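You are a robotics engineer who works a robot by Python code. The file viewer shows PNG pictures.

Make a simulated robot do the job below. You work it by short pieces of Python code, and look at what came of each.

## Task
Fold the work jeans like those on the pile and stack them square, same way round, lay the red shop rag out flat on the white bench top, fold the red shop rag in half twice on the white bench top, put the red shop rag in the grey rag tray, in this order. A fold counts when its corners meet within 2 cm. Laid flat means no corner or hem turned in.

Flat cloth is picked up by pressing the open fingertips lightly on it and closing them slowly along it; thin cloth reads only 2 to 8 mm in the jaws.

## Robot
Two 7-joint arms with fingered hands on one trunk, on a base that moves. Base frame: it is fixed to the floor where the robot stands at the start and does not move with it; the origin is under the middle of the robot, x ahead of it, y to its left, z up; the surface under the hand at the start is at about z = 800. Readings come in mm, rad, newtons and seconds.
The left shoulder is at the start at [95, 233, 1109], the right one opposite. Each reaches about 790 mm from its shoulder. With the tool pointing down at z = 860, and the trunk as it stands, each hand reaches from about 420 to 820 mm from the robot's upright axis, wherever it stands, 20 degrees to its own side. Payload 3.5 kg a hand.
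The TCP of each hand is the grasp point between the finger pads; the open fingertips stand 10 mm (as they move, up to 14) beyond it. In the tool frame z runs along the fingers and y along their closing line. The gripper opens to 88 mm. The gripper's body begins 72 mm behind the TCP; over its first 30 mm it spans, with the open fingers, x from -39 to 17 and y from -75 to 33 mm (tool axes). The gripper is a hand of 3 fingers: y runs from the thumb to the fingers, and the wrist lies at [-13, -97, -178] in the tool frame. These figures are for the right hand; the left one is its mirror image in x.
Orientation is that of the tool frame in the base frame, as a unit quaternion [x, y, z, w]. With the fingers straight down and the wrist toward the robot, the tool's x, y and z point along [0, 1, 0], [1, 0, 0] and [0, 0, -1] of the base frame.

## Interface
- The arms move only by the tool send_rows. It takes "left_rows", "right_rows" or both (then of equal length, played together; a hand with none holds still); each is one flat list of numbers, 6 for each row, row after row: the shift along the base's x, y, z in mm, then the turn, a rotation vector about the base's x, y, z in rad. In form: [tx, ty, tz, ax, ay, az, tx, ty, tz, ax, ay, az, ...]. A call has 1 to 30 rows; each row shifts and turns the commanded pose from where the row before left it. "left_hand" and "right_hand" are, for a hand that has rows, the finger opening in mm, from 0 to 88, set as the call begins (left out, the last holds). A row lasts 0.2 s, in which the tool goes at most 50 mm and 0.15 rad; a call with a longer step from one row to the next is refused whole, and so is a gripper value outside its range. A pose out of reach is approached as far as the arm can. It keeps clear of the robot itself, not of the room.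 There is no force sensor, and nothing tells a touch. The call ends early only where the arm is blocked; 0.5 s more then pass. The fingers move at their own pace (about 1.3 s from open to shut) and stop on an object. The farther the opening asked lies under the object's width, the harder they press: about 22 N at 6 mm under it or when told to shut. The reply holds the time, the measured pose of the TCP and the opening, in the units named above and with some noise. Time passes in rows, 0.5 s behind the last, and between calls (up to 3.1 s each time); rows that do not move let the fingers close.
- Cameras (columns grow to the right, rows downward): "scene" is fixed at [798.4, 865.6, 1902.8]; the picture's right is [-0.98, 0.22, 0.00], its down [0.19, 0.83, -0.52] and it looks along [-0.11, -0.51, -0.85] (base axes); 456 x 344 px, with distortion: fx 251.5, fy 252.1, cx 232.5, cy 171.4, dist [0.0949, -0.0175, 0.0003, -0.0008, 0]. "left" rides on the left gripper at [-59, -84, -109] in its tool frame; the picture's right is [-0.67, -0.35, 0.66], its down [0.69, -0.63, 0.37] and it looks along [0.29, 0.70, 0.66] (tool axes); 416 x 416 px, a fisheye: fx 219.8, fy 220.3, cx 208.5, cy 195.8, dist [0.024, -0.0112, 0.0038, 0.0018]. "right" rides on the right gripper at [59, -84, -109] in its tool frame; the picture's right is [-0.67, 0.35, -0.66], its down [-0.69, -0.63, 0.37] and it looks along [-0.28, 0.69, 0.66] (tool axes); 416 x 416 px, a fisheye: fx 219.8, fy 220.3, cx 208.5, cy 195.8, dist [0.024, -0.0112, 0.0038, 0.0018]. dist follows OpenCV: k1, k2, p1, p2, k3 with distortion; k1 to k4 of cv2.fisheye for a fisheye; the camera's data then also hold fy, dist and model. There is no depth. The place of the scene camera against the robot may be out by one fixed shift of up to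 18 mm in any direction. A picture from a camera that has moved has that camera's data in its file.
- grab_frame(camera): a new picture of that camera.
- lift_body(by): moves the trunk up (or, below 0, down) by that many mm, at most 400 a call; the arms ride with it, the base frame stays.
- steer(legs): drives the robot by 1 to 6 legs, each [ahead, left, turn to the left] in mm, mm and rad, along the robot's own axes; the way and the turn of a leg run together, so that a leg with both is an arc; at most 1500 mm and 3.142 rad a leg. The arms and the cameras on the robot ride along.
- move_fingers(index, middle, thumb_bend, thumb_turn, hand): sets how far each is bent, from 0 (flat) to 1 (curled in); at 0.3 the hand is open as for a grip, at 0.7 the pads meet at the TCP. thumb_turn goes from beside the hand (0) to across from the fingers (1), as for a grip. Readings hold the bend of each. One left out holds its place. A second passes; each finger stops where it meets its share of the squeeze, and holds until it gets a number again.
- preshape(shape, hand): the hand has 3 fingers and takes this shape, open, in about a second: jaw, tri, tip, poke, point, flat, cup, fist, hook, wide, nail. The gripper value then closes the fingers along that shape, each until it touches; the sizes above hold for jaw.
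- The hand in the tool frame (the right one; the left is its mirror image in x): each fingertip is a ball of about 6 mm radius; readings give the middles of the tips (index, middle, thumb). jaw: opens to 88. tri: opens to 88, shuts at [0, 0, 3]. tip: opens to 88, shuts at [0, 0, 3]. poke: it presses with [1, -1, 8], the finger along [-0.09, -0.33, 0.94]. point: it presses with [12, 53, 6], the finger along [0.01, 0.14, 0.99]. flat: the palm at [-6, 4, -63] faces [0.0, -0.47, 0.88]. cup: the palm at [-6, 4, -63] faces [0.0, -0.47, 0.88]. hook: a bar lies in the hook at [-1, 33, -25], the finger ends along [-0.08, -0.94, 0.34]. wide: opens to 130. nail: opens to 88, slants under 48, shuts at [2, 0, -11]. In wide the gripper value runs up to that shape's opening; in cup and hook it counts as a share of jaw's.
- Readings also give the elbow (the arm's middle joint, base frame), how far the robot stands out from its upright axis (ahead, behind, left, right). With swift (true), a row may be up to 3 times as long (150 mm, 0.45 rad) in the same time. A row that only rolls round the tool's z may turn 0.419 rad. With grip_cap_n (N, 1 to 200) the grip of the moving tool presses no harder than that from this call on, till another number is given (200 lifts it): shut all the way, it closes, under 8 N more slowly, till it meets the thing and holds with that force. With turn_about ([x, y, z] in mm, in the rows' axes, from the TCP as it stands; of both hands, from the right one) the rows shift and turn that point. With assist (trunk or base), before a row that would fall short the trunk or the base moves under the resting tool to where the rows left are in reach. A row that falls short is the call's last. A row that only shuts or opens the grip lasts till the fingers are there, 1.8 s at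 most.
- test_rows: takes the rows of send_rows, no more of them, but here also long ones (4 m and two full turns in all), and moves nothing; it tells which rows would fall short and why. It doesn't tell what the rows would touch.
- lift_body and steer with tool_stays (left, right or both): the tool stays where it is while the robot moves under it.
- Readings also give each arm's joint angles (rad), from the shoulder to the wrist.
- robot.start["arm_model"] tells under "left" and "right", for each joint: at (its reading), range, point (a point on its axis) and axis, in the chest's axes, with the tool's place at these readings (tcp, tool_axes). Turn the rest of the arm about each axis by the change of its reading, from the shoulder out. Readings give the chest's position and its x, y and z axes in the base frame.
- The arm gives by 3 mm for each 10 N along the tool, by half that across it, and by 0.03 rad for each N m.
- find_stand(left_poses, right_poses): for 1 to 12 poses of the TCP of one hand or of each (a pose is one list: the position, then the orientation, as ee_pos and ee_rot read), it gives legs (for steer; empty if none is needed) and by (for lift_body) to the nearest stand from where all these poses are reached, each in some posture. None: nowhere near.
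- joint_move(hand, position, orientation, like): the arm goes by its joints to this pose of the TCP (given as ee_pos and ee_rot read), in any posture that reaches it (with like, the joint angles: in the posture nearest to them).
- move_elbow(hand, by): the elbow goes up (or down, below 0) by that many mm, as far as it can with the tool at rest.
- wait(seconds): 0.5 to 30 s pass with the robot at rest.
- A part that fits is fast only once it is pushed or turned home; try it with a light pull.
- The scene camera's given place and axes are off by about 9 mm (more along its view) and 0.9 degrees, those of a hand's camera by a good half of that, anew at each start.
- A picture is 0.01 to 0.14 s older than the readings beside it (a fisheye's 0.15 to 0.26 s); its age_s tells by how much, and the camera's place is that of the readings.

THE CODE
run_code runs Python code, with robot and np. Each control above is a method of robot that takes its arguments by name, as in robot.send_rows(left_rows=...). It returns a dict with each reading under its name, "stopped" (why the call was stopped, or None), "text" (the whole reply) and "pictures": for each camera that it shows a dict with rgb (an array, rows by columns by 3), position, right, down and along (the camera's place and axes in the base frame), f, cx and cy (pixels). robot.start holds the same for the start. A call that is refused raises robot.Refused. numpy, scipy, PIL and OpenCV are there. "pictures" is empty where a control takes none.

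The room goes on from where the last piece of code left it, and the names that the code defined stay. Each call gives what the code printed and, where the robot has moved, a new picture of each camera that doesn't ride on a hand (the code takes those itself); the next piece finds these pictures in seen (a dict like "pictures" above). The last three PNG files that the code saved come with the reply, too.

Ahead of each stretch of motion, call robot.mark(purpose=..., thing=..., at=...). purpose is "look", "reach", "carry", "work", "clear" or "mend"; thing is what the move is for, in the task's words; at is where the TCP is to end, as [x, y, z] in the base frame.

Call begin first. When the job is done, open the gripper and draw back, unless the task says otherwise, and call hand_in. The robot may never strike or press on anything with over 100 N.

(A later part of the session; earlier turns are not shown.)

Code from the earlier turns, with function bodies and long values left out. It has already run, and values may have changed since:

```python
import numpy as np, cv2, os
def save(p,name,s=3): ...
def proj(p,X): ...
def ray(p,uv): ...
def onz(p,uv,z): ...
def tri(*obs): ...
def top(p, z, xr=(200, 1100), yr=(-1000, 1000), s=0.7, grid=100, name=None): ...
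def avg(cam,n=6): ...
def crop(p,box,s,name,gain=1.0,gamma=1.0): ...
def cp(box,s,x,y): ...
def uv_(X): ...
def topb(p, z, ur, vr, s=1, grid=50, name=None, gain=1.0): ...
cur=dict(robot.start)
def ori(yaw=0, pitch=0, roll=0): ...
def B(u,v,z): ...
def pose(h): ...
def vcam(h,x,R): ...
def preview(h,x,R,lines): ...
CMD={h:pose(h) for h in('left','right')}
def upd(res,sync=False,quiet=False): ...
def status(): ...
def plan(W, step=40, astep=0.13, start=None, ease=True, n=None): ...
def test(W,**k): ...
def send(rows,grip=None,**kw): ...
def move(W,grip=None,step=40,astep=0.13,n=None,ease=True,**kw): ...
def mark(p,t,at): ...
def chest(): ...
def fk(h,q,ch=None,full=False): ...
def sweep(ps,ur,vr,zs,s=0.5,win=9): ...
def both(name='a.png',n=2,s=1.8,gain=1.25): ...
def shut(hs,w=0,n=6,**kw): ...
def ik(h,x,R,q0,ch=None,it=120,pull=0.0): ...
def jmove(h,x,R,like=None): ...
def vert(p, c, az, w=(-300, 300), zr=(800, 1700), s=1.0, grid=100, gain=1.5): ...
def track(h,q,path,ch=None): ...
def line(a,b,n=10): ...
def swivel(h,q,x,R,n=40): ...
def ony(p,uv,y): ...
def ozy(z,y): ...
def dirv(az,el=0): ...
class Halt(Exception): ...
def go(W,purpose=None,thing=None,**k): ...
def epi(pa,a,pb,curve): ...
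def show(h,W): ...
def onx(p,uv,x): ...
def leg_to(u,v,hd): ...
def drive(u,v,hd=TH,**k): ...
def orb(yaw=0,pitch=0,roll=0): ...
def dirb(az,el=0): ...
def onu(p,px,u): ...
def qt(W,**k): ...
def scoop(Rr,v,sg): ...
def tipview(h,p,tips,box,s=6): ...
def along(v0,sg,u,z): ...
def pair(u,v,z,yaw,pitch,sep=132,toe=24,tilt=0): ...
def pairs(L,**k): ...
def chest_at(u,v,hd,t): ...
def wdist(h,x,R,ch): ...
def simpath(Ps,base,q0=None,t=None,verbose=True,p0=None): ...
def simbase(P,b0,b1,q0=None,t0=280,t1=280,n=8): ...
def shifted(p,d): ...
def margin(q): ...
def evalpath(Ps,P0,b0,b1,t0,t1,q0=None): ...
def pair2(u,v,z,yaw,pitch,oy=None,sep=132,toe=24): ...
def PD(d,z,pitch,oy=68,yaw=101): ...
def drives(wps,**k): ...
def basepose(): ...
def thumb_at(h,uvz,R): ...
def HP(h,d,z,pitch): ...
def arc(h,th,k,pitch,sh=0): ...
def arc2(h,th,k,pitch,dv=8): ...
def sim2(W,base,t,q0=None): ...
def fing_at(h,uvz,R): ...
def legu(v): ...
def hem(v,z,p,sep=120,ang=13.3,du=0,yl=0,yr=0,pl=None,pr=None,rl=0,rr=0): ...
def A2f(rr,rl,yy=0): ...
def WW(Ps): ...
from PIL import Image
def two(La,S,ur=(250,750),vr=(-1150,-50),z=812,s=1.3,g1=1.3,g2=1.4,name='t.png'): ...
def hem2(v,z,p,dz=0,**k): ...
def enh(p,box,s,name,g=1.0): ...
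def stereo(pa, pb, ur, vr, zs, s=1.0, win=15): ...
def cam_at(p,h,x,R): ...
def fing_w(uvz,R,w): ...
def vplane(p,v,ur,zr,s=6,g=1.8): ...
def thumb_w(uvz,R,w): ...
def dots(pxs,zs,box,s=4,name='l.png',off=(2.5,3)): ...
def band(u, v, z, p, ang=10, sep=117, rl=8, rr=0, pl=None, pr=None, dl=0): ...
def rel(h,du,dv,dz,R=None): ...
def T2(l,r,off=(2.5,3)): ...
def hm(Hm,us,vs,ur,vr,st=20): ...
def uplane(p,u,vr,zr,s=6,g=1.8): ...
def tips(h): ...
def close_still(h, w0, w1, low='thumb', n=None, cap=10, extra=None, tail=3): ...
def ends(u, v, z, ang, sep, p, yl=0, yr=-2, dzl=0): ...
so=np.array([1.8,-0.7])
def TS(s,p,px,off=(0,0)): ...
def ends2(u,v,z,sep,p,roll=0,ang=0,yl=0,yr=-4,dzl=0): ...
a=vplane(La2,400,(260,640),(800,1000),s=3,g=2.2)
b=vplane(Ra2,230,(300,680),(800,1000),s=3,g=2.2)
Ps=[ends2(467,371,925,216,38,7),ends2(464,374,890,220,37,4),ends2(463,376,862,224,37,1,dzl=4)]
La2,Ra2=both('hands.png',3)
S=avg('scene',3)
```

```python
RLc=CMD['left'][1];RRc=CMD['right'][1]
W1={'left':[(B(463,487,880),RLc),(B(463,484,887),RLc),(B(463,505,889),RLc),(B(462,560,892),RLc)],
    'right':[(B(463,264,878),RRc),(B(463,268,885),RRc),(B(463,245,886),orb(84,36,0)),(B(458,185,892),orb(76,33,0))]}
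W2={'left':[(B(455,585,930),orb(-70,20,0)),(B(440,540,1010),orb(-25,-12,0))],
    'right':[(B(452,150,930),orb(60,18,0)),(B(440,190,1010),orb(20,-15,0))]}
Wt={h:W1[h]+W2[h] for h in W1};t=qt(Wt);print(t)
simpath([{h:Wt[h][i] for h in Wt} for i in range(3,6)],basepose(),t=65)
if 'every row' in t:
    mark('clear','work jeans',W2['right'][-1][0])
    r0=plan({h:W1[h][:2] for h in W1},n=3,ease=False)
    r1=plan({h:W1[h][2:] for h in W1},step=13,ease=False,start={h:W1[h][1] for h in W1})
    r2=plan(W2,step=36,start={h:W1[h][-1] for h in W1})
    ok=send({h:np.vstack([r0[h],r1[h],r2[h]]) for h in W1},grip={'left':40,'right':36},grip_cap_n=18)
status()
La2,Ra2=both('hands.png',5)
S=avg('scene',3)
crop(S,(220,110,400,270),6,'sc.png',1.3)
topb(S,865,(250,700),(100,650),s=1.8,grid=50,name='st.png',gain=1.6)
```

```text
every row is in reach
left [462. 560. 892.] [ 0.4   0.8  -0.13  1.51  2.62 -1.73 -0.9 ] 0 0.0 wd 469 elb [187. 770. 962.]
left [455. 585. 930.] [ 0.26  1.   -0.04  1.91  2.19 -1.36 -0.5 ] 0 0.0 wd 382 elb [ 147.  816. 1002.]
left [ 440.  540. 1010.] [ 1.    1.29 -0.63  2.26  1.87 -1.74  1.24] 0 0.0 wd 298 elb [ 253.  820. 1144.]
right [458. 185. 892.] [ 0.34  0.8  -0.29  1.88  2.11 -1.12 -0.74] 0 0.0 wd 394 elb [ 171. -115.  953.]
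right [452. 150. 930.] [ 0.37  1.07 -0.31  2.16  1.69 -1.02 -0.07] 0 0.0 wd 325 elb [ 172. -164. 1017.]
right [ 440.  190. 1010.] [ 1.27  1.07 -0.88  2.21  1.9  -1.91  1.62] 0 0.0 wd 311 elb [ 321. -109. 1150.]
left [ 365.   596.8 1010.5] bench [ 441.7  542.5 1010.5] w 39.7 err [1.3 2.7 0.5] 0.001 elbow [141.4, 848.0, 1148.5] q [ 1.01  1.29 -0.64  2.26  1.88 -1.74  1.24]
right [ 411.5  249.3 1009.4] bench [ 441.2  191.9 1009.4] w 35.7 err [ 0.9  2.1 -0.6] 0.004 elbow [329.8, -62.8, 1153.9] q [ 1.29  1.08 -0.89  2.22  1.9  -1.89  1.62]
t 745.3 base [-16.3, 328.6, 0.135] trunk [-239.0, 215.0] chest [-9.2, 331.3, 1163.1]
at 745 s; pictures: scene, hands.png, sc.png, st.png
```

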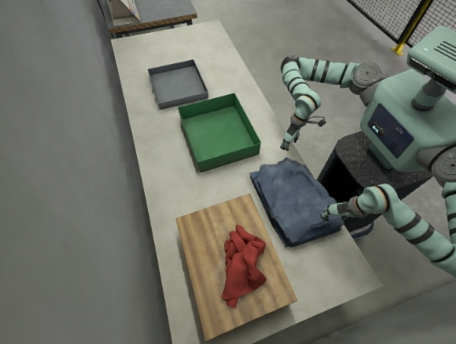

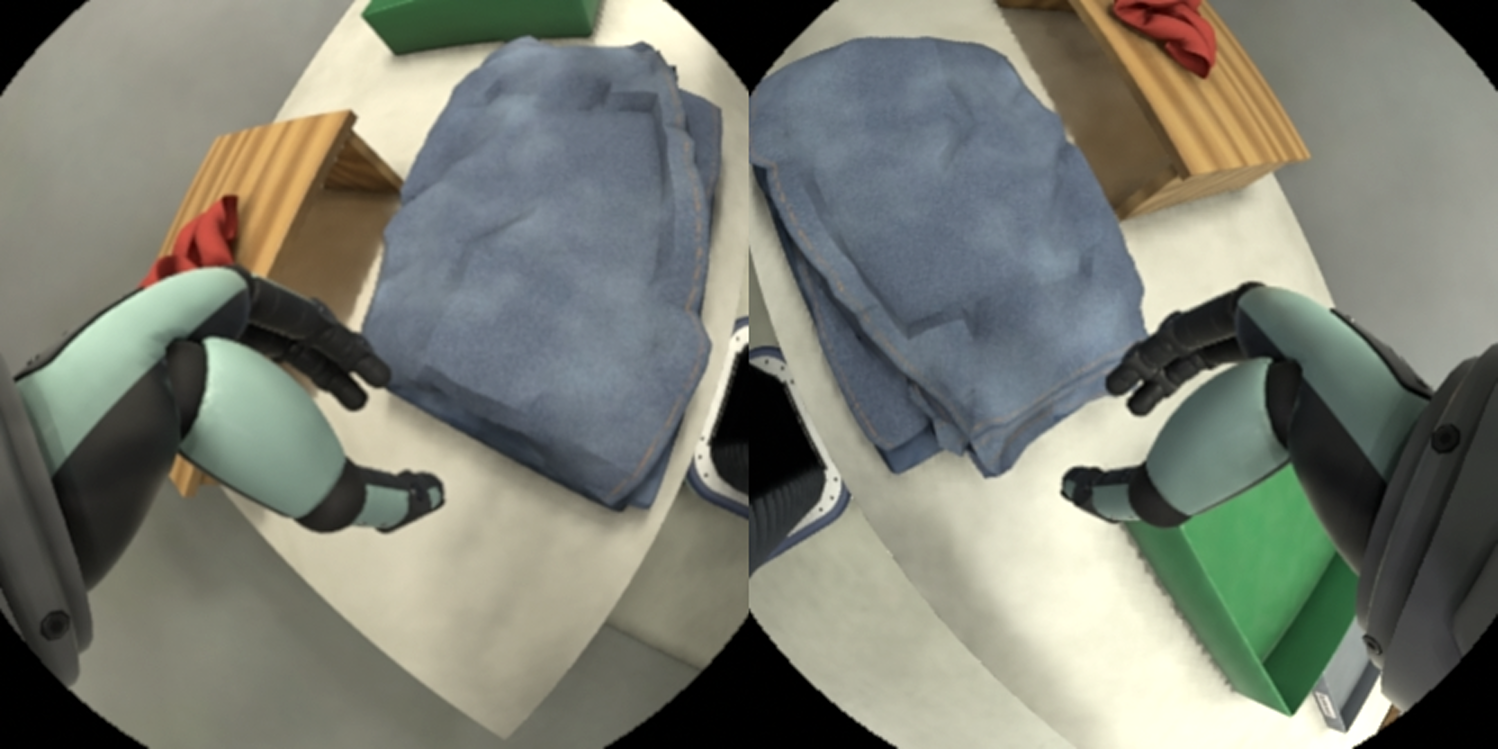

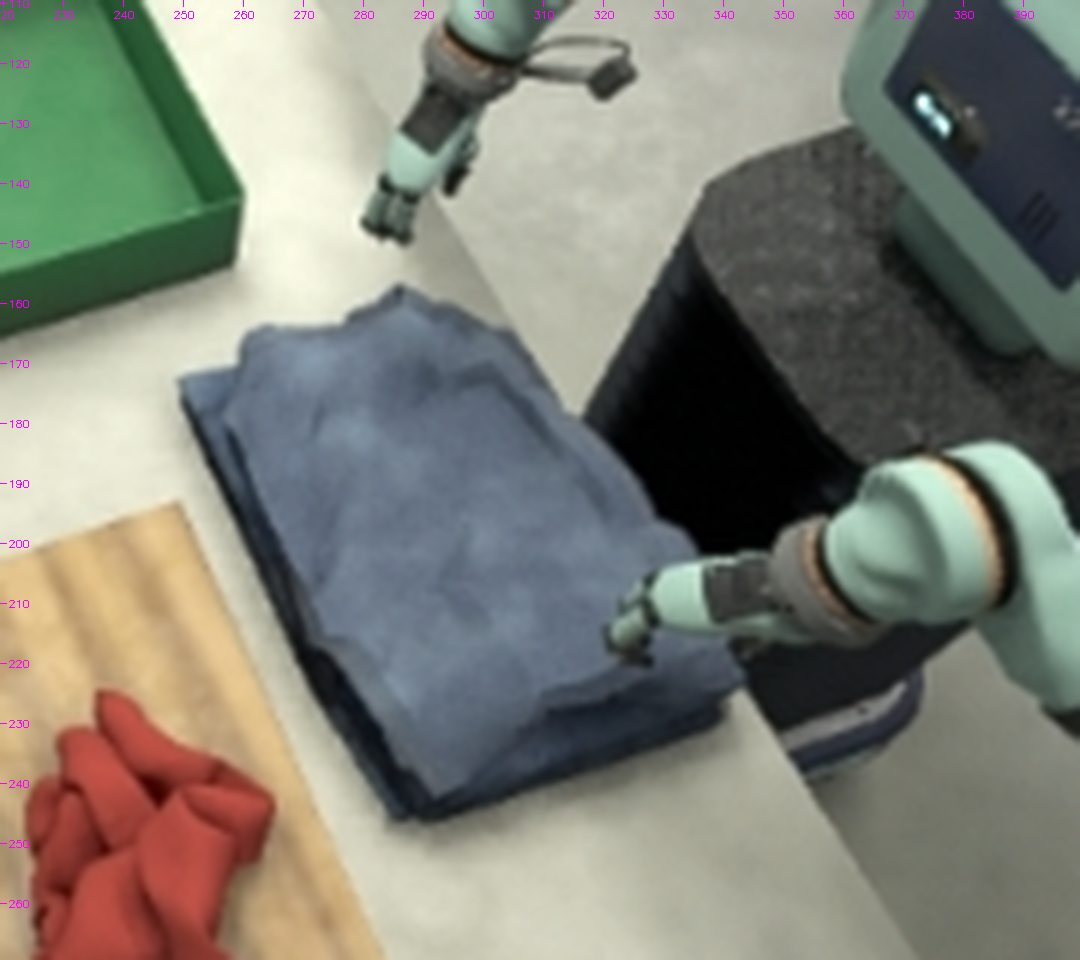

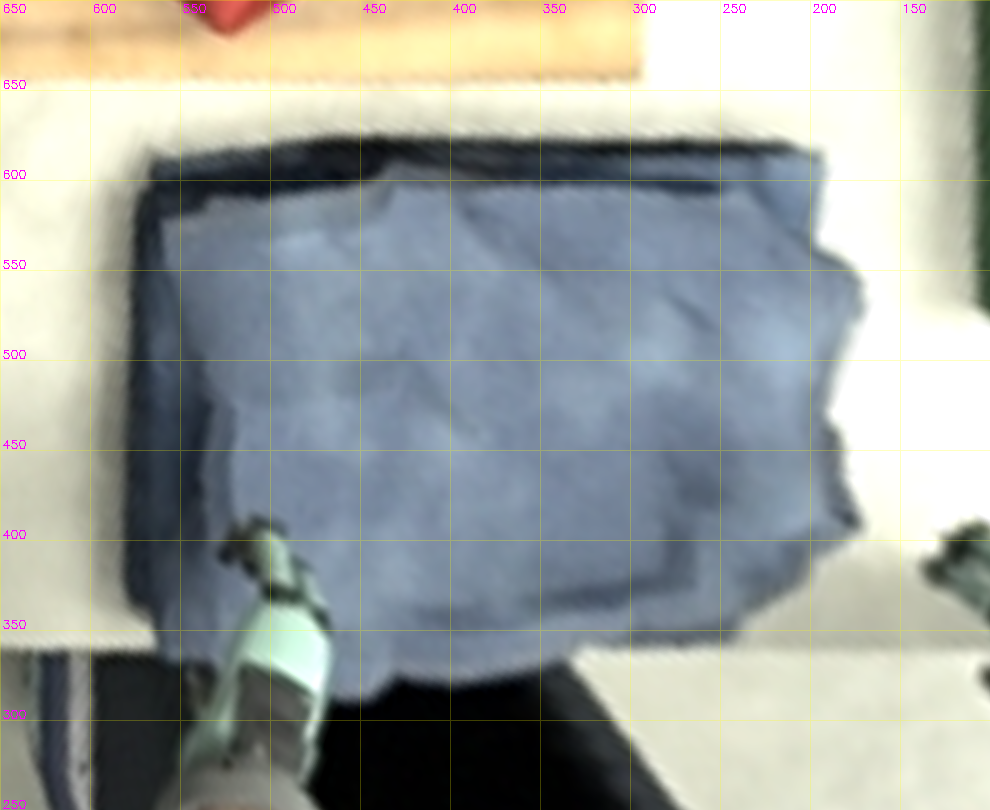

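```python
La=avg('left',8);Ra=avg('right',8)
H,C,us,vs=stereo(La,Ra,(310,630),(150,580),np.arange(820,920,2.),s=1,win=9)
hm(np.where(C>0.45,H,np.nan),us,vs,(310,620),(150,560))
crop(La,(240,5,416,130),6,'l.png',1.6)
crop(Ra,(40,140,240,280),5.5,'r.png',1.6)
a=topb(La,868,(280,660),(120,600),s=1.5,grid=50,gain=1.6);b=topb(Ra,868,(280,660),(120,600),s=1.5,grid=50,gain=1.6)
Image.fromarray(np.hstack([a,b])).save('t.png')
```

```text
620    .    .    .  838  860  864  872  882  880  866  864  860  858  860  882  892  890  904  904  904    .
600    .    .    .  850  854  866  870  874  880  878  874  868  864  864  890  904  892  906  906    .  882
580    .    .    .  870  878  876  874  878  882  884  884  884  884  886  890  896  890  908  908    .  884
560  864    .    .    .  884  880  880  880  882  884  886  886  884  890  908  900  894  898  904  840    .
540  870  870    .    .  890  886  886  886  884  882  884  886  886  890  894  904  904  904  906    .    .
520  876  876    .    .  896  896  890  888  886  884  884  884  888  890  892  894  908  904    .    .    .
500  878  878  850    .  900  900  898  890  888  888  884  884  888  888  894  896  900    .  880  880    .
480  882  882    .    .  898  898  896  896  890  888  886  886  888  888  888  900  902    .  878  878  836
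460  886  886  884    .  896  896  894  892  890  888  886  886  888  888  888  898  902    .  876  878  878
440  888  888  890    .  894  862  892  890  888  886  886  886  886  894  894  902  900    .    .  880  880
420  882  882    .    .  902  894  890  890  888  886  886  886  904  898  896  908  830    .  880  878  880
400    .  876  876    .  904  896  888  888  916  912  910  910  912  910  910  820    .    .  884  878  876
380    .    .    .    .    .    .    .    .    .  918  918  914  914  910  912    .    .    .  852  852  890
360    .    .    .    .    .    .    .    .    .  914  918  918  918  910  900  884    .  850  848  846  890
340    .  868  846  838    .    .    .    .    .    .  872  918    .  840  838    .    .    .    .    .    .
320    .    .    .    .    .    .    .    .  830  828  860  918    .  820  820    .    .    .    .    .    .
     560  540  520  500  480  460  440  420  400  380  360  340  320  300  280  260  240  220  200  180  160
at 745 s; pictures: l.png, r.png, t.png
```

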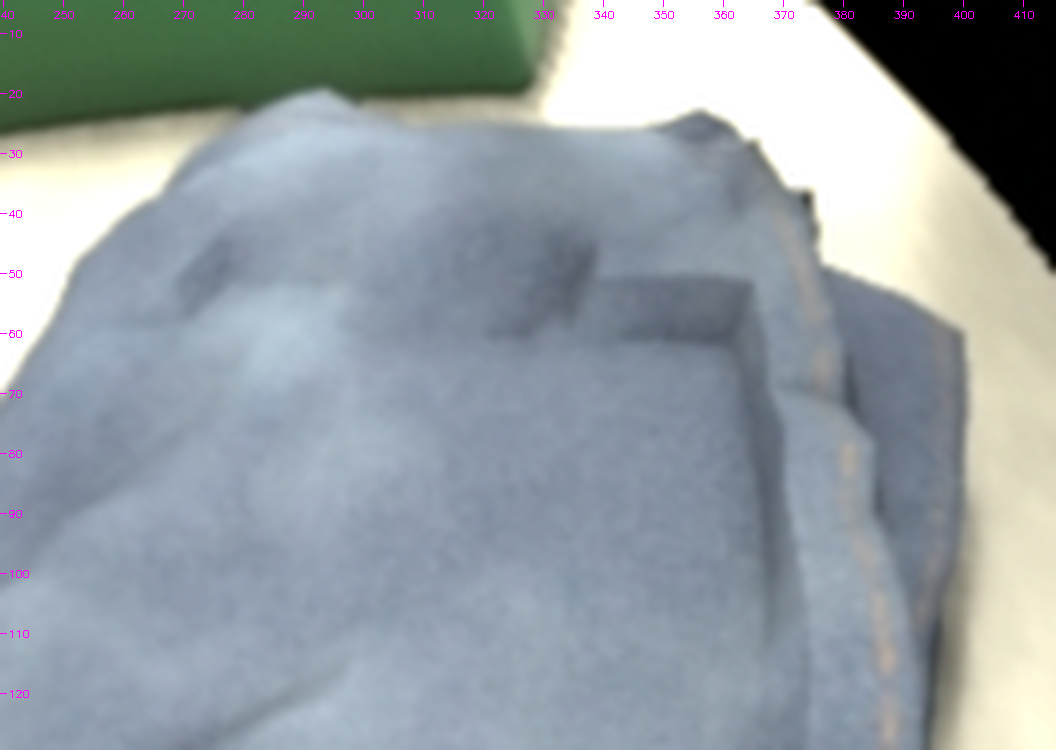

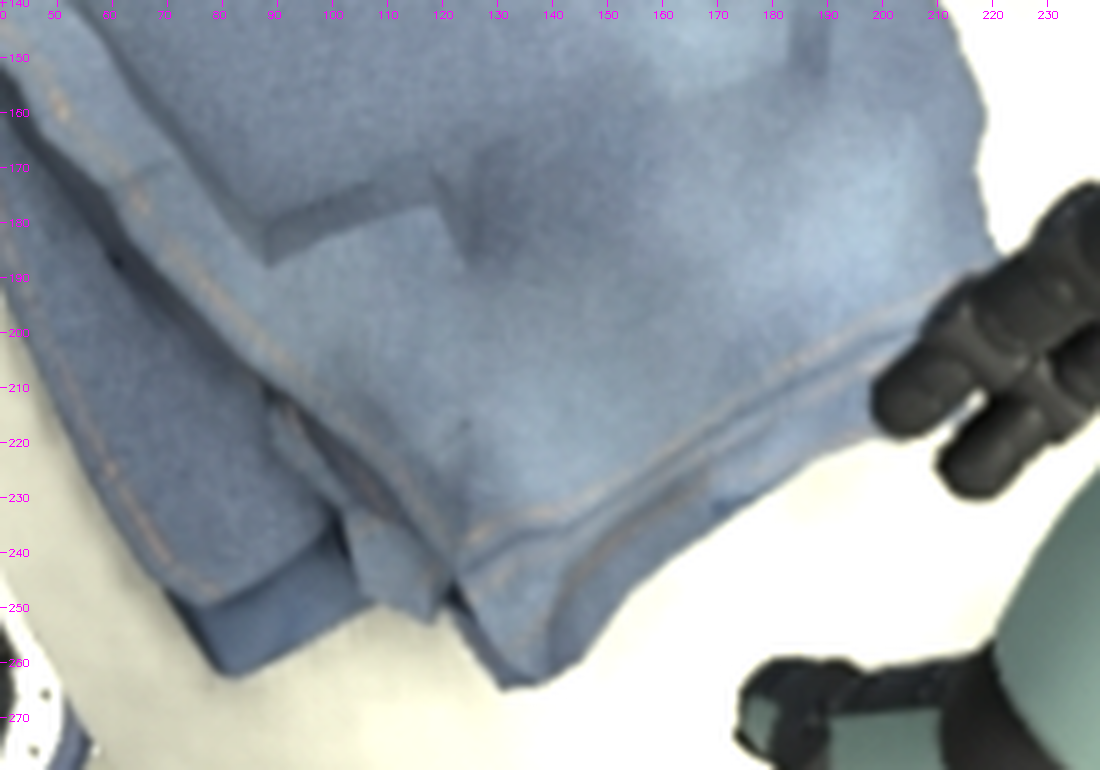

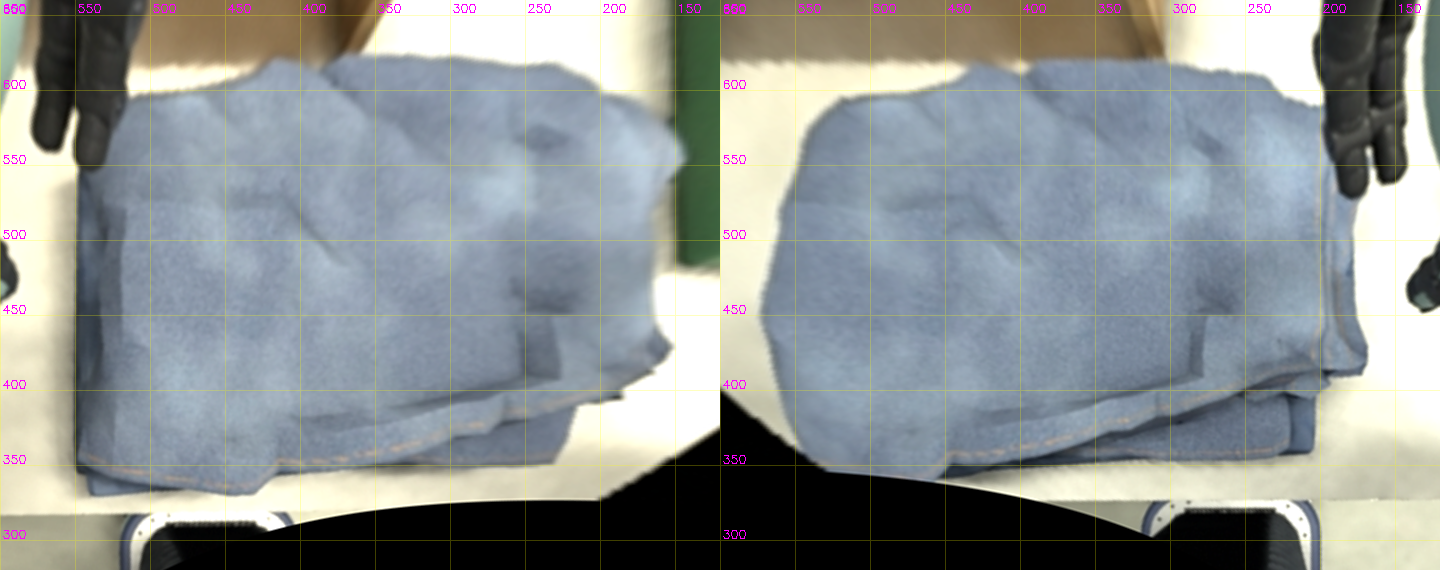

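```python
for n,l,r in[('F2n',(400,60),(77,250)),('topA',(356,23),(138,264)),('topA2',(365,28),(131,265)),('topA3',(356,23),(145,260)),('lowA',(374.5,36.5),(118,253)),('lowB',(375.5,44),(105,248)),('crease',(364.5,51.5),(88.5,188)),('seam',(363,34),(124,243))]:
    print(' ',n,*T2(l,r,(0,0)))
S=avg('scene',8)
crop(S,(240,150,320,200),13,'sc.png',1.7)
print('top',TS((286,157),Ra,(138,264)))
crop(Ra,(90,215,170,275),13,'r.png',1.8)
crop(La,(335,10,400,70),13,'l.png',1.8)
```

```text
F2n [357. 220. 857.] [6.0, 6.0]
  topA [421. 172. 882.] [4.7, 4.7]
  topA2 [410. 174. 875.] [0.8, 0.8]
  topA3 [426. 172. 882.] [0.1, 0.1]
  lowA [398. 194. 876.] [4.8, 4.8]
  lowB [393. 206. 870.] [0.9, 0.9]
  crease [402. 271. 909.] [1.2, 1.2]
  seam [413. 202. 884.] [1.4, 1.4]
top (array([418., 170., 864.]), [2.2, 2.2])
at 745 s; pictures: sc.png, r.png, l.png
```

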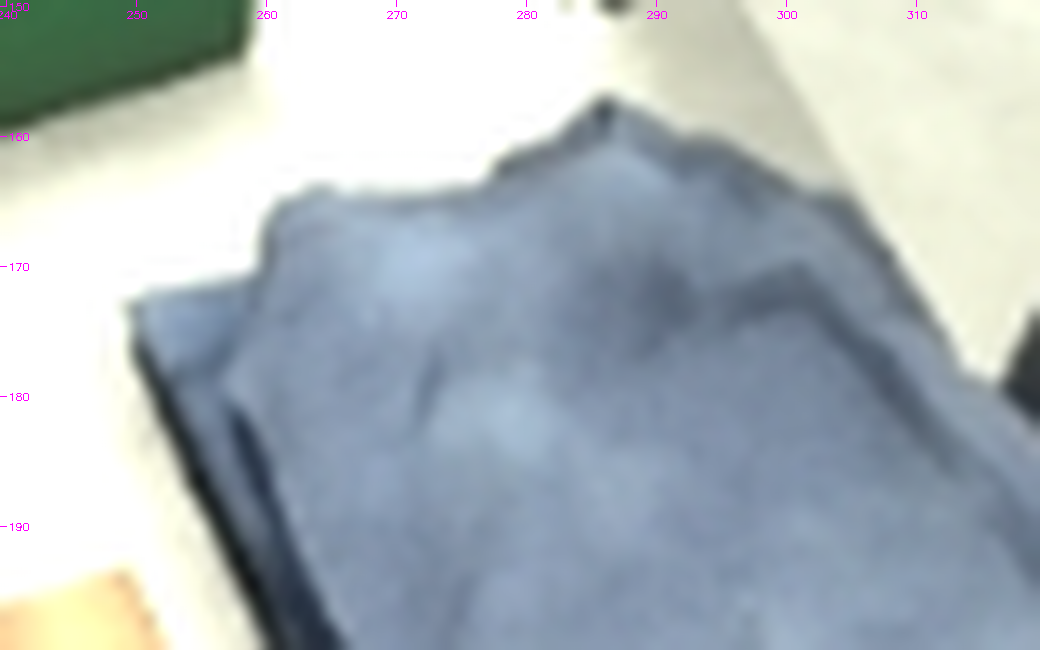

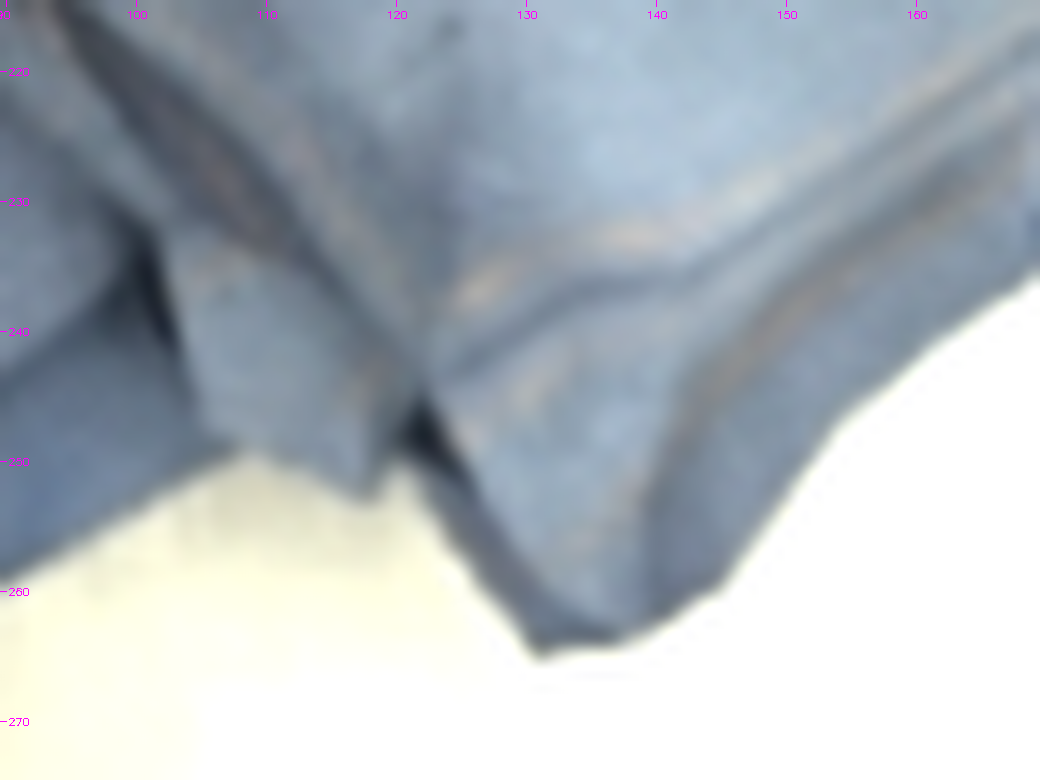

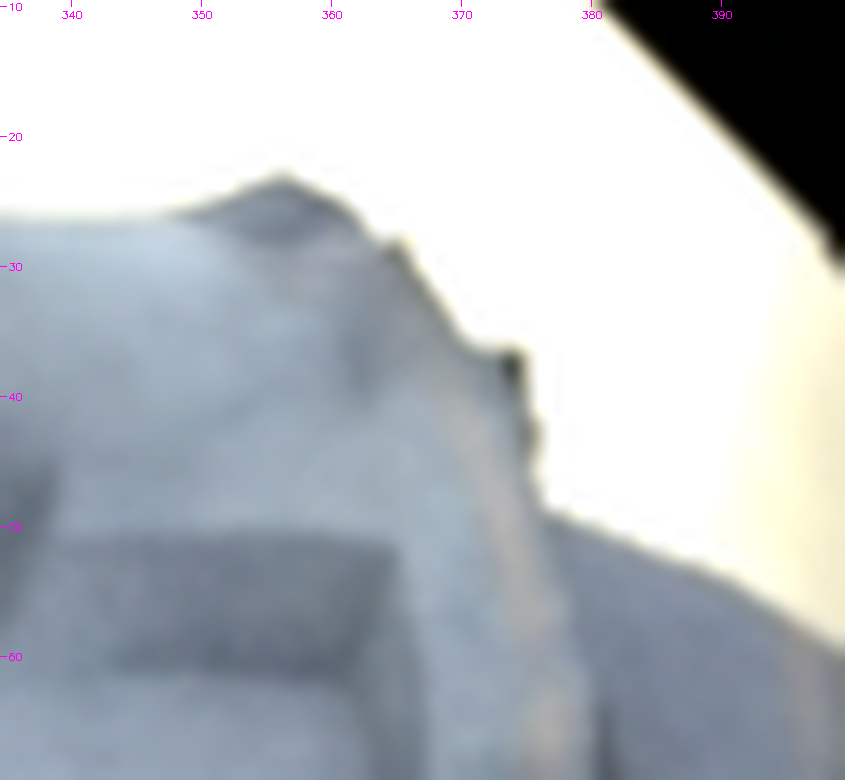

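```python
H,C,us,vs=stereo(La,Ra,(320,450),(240,480),np.arange(860,935,1.),s=1,win=5)
hm(np.where(C>0.45,H,np.nan),us,vs,(330,430),(270,440),st=10)
RLp=orb(12,8,0)
W={'left':[(B(400,430,985),orb(0,0,0)),(B(374,345,945),RLp)]}
print(qt({'left':W['left']+[(B(374,345,905),RLp),(B(368,375,912),RLp)]}))
simpath([{'left':w} for w in W['left']+[(B(374,345,905),RLp)]],basepose(),t=65)
```

```text
430  921  891  891  890  888  888  885  884  886  886  886  934  887  887  891  895  895
420  920  891  889  889  888  887  885  884  885  885  886  934  890  890  899  897  897
410  887  888  888  886  888  913  911  911  887  885  920  934  907  911    .  901  898
400  930  887  886  885  917  912  911  891  890  912  910  912  912  910  910  912  911
390  933  887  889  928  927  930  927  920  922  906  910  913  917  911  915  918  914
380  934    .  890  889  915  913  930  920  917  910  912  919  917  910  907  919  916
370    .    .    .    .    .  930  925  925  920  916  914  913  921  913  909  905  900
360    .    .    .    .    .    .  917  923  922  918  914  914  923  934  932  898  893
350    .    .    .    .    .  906  904  916  924  931  934  934  934  934  934  928  934
340    .    .    .    .  885  888  890  890  894  906  930  903  907  910  901  890  889
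     440  430  420  410  400  390  380  370  360  350  340  330  320  310  300  290  280
left hand would fall short: row 6, 7, 8 (row 6: joint 7 at its end (1 is at the shoulder); short by 19.0 mm and 0.035 rad; another posture of the arm reaches the last pos
left [400. 430. 985.] [ 1.36  0.93 -1.13  2.49  1.67 -2.23  2.53] 2 0.01 wd 239 elb [ 349.  726. 1146.]
left [374. 345. 945.] [ 2.43  0.26 -2.07  2.31  1.57 -1.43  2.98] 8 0.25 wd 287 elb [ 321.  456. 1359.]
left [374. 345. 905.] [ 2.05  0.32 -1.95  2.27  1.57 -1.86  2.98] 10 0.33 wd 300 elb [ 381.  501. 1265.]
at 745 s; pictures: scene
```

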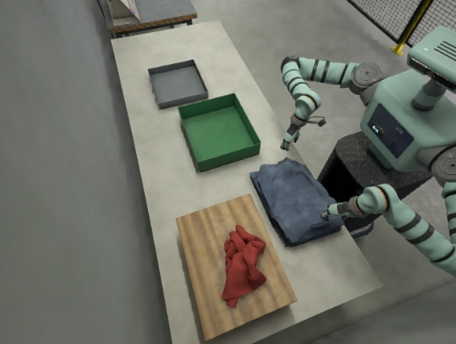

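```python
for yaw,p,roll in[(0,0,0),(-10,0,0),(0,-10,0),(5,-8,-10),(5,-8,10),(-8,-5,0),(5,15,0),(0,5,-15),(0,5,15)]:
    Rp=orb(yaw,p,roll)
    W={'left':[(B(420,430,975),orb(-10,-8,roll/2)),(B(378,345,945),Rp),(B(378,345,905),Rp),(B(372,375,912),Rp)]}
    e=evalpath([{'left':w} for w in W['left']],{'left':CMD['left']},basepose(),basepose(),65,65)
    print(yaw,p,roll,e[:4],e[4]['left'].round(2),qt(W)[:120])
```

```text
0 0 0 (1, 0.1, 298, 1098) [ 1.36  0.66 -1.42  2.41  1.49 -2.29  2.79] every row is in reach
-10 0 0 (1, 0.07, 298, 1072) [ 1.23  0.71 -1.32  2.44  1.34 -2.18  2.45] every row is in reach
0 -10 0 (1, 0.16, 309, 1098) [ 1.33  0.7  -1.31  2.34  1.6  -2.16  2.6 ] every row is in reach
5 -8 -10 (0, 0.1, 298, 1069) [ 1.19  0.76 -1.24  2.42  1.42 -2.09  2.63] every row is in reach
5 -8 10 (0, 0.16, 334, 1139) [ 1.55  0.58 -1.49  2.25  1.82 -2.26  2.84] every row is in reach
-8 -5 0 (1, 0.12, 298, 1080) [ 1.26  0.71 -1.29  2.39  1.45 -2.15  2.45] every row is in reach
5 15 0 (120, 0.02, 298, 1126) [ 1.6   0.52 -1.75  2.43  1.57 -2.55  2.98] left hand would fall short: row 7, 8 (row 7: joint 7 at its end (1 is at the shoulder); short by 11.0 mm and 0.052 rad; 
0 5 -15 (10, 0.02, 298, 1031) [ 1.04  0.76 -1.27  2.49  1.04 -2.12  2.6 ] every row is in reach
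0 5 15 (2, 0.02, 319, 1145) [ 1.8   0.46 -1.77  2.31  1.7  -2.22  2.98] every row is in reach
at 745 s; pictures: scene
```

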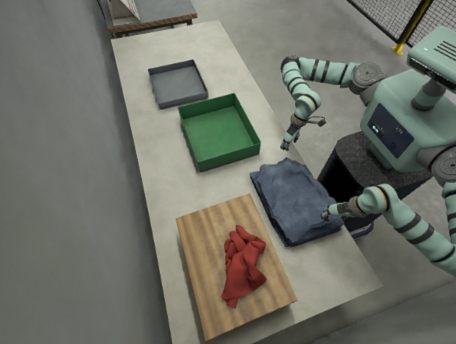

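```python
RLp=orb(3,-5,0)
go({'left':[(B(415,430,978),orb(-8,-8,0)),(B(379,338,945),RLp)]},'mend','work jeans',grip={'left':48},step=36)
status()
La2,Ra2=both('hands.png',5)
H,C,us,vs=stereo(La2,Ra2,(320,450),(150,420),np.arange(855,935,1.),s=1,win=5)
hm(np.where(C>0.45,H,np.nan),us,vs,(330,440),(160,380),st=10)
a=topb(La2,905,(300,480),(140,440),s=2.4,grid=20,gain=1.7);b=topb(Ra2,905,(300,480),(140,440),s=2.4,grid=20,gain=1.7)
Image.fromarray(np.hstack([a,b])).save('t.png')
```

```text
left [329.9 385.6 947.8] bench [378.6 337.9 947.8] w 47.2 err [-0.4 -0.1  2.8] 0.004 elbow [303.2, 662.7, 1149.7] q [ 1.54  0.57 -1.35  2.28  1.75 -2.25  2.82]
right [ 410.9  249.4 1008.9] bench [ 440.6  192.1 1008.9] w 35.7 err [ 0.3  2.2 -1.1] 0.004 elbow [330.9, -62.6, 1152.3] q [ 1.29  1.08 -0.89  2.22  1.9  -1.89  1.63]
t 747.4 base [-16.3, 328.6, 0.135] trunk [-239.0, 215.0] chest [-6.8, 330.9, 1161.6]
440  919    .  860  862  869  884  889  889  890  894  893  903  903  903  906  907  906  902  899  888  887  887
430    .    .    .  878  881  885  888  889  891  896  898  904  903  904  907  908  908  905    .  888  887  888
420  855  860  925  934  887  888  934  892  895  898  902  907  906  906  907  906  906  901  894  890  889  891
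410  913  926  932  866  879  890  898  900  900  902  904  909  909  910  909  909    .  890  889  885  895  893
400  866  928  934    .  890  899  903  904  902  903  905  907  910  910  911  912  894  892  888  873  866  863
390  879    .  934  934  934  903  904  904  903  904  907  909  910  903  901  890  893  893  855  855  867  868
380  887    .    .  898  900  901  902  901  901  904  907  881  887  893  887  879  876  859  856  855  855  934
370    .    .    .    .  899  899  901  874  872  874  878  883  874  872  872  878  875  859  855  855  855    .
360  855    .    .    .  899  905  907  910    .    .    .    .    .    .    .    .  884  863  856  855    .    .
350  931  934    .    .  900  907  912  911  914    .  930  934    .  900    .    .  934    .  869    .    .  934
340  931  934    .    .    .    .    .    .    .  932    .    .    .    .    .    .    .    .    .  925  919  866
     380  370  360  350  340  330  320  310  300  290  280  270  260  250  240  230  220  210  200  190  180  170
at 747 s; pictures: scene, hands.png, t.png
```

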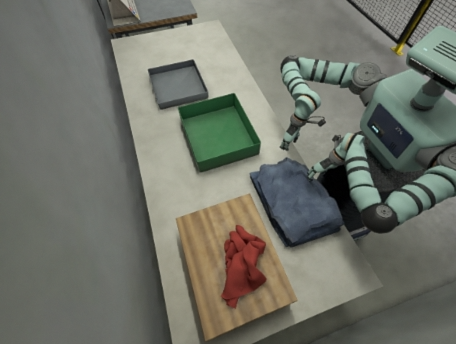

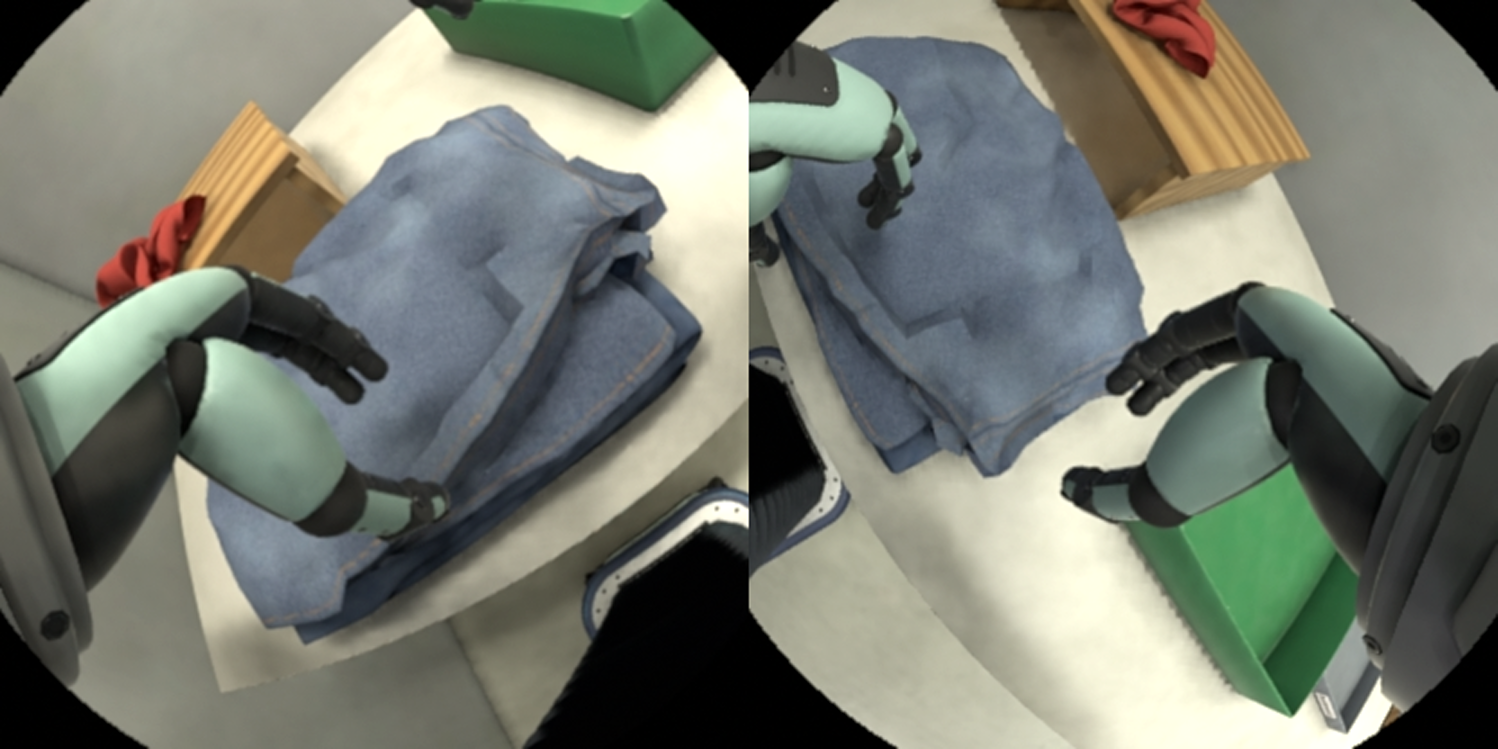

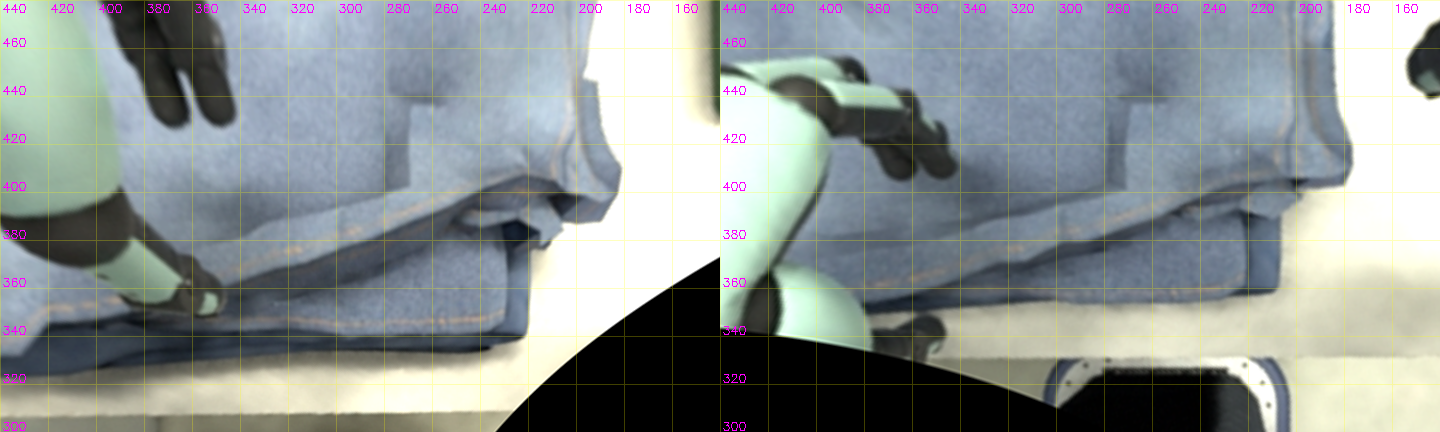

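```python
crop(La2,(230,70,400,260),6,'l.png',1.9)
for n,l,r in[('topA',(369,116),(131,265)),('topB',(364,103),(138,264)),('topC',(357,97),(145,260)),('lowA',(363,135),(118,253)),('lowB',(358,143),(105,248))]:
    X,e=tri((La2,np.array(l,float)),(Ra2,np.array(r,float)));print(n,uv_(X).round(),e)
```

```text
topA [408. 171. 868.] [1.1, 1.1]
topB [414. 170. 884.] [1.4, 1.4]
topC [423. 170. 886.] [1.6, 1.6]
lowA [402. 190. 862.] [2.0, 2.0]
lowB [391. 206. 880.] [0.5, 0.5]
at 747 s; pictures: l.png
```

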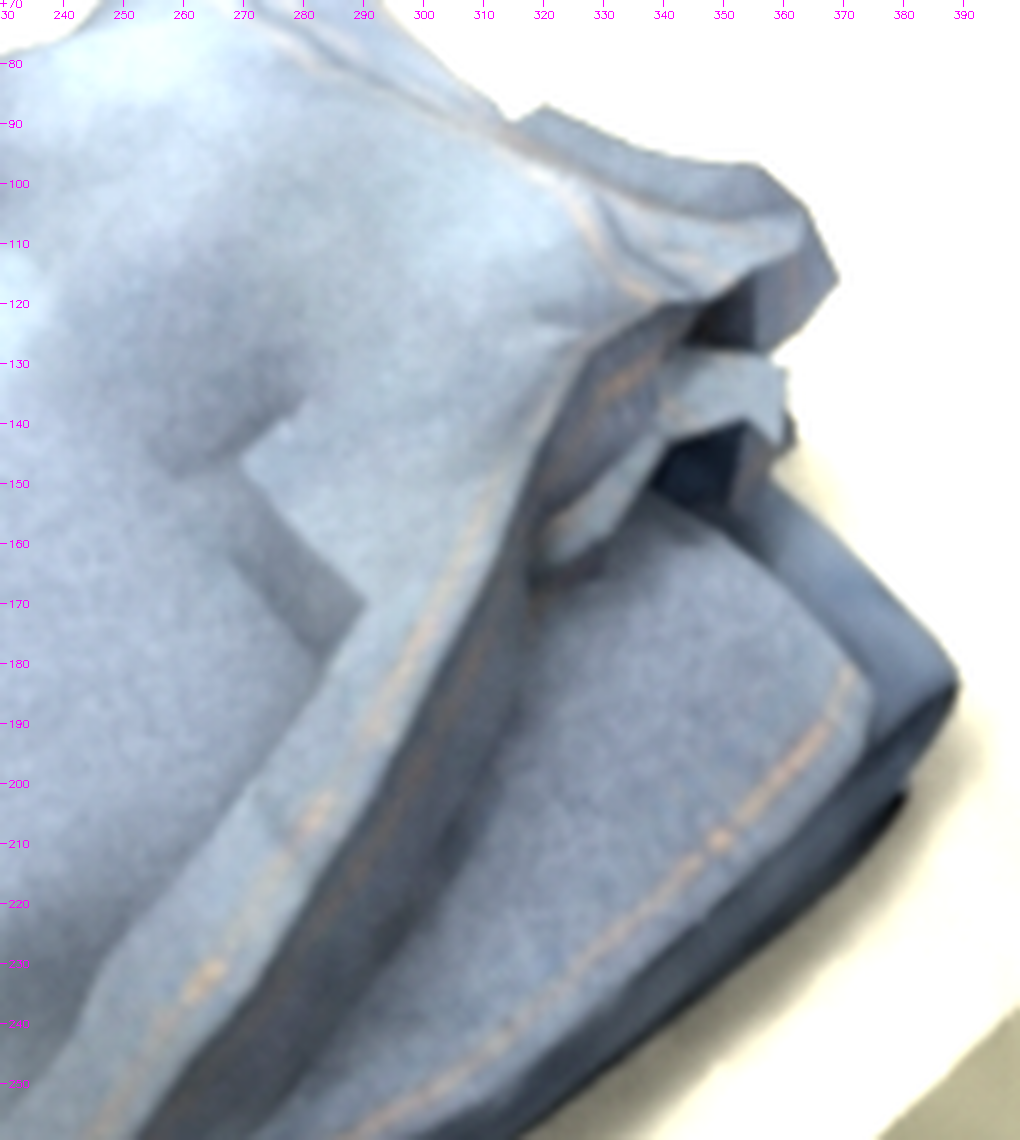

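```python
go({'left':[(B(381,332,897),RLp)]},'mend','work jeans',step=20)
r=np.zeros((7,6));r[:4,:3]=(B(378,332,896)-B(381,332,897))/4
ok=send({'left':r},grip={'left':0},grip_cap_n=8)
print(cur['left_gripper_width'],tips('left'))
go({'left':[(B(377,335,906),RLp),(B(372,354,910),RLp)]},step=8,grip_cap_n=8)
status()
La2,Ra2=both('hands.png',5)
crop(Ra2,(40,140,240,280),5.5,'r.png',1.6)
crop(La2,(230,50,400,240),6,'l.png',1.9)
```

```text
0.0 [array([382. , 327.8, 891.1]), array([380.7, 340.6, 891.5]), array([369.3, 331.5, 893.1])]
left [320.8 401.4 911.4] bench [371.7 354.8 911.4] w 0.0 err [-0.4  0.7  1.4] 0.004 elbow [295.6, 679.6, 1122.5] q [ 1.43  0.6  -1.42  2.32  1.61 -2.23  2.81]
right [ 411.   249.  1008.7] bench [ 440.7  191.7 1008.7] w 35.7 err [ 0.4  1.8 -1.3] 0.004 elbow [329.1, -64.5, 1156.5] q [ 1.29  1.08 -0.89  2.22  1.9  -1.89  1.63]
t 753.2 base [-16.3, 328.6, 0.135] trunk [-239.0, 215.0] chest [-6.7, 330.5, 1161.6]
at 753 s; pictures: scene, hands.png, r.png, l.png
```

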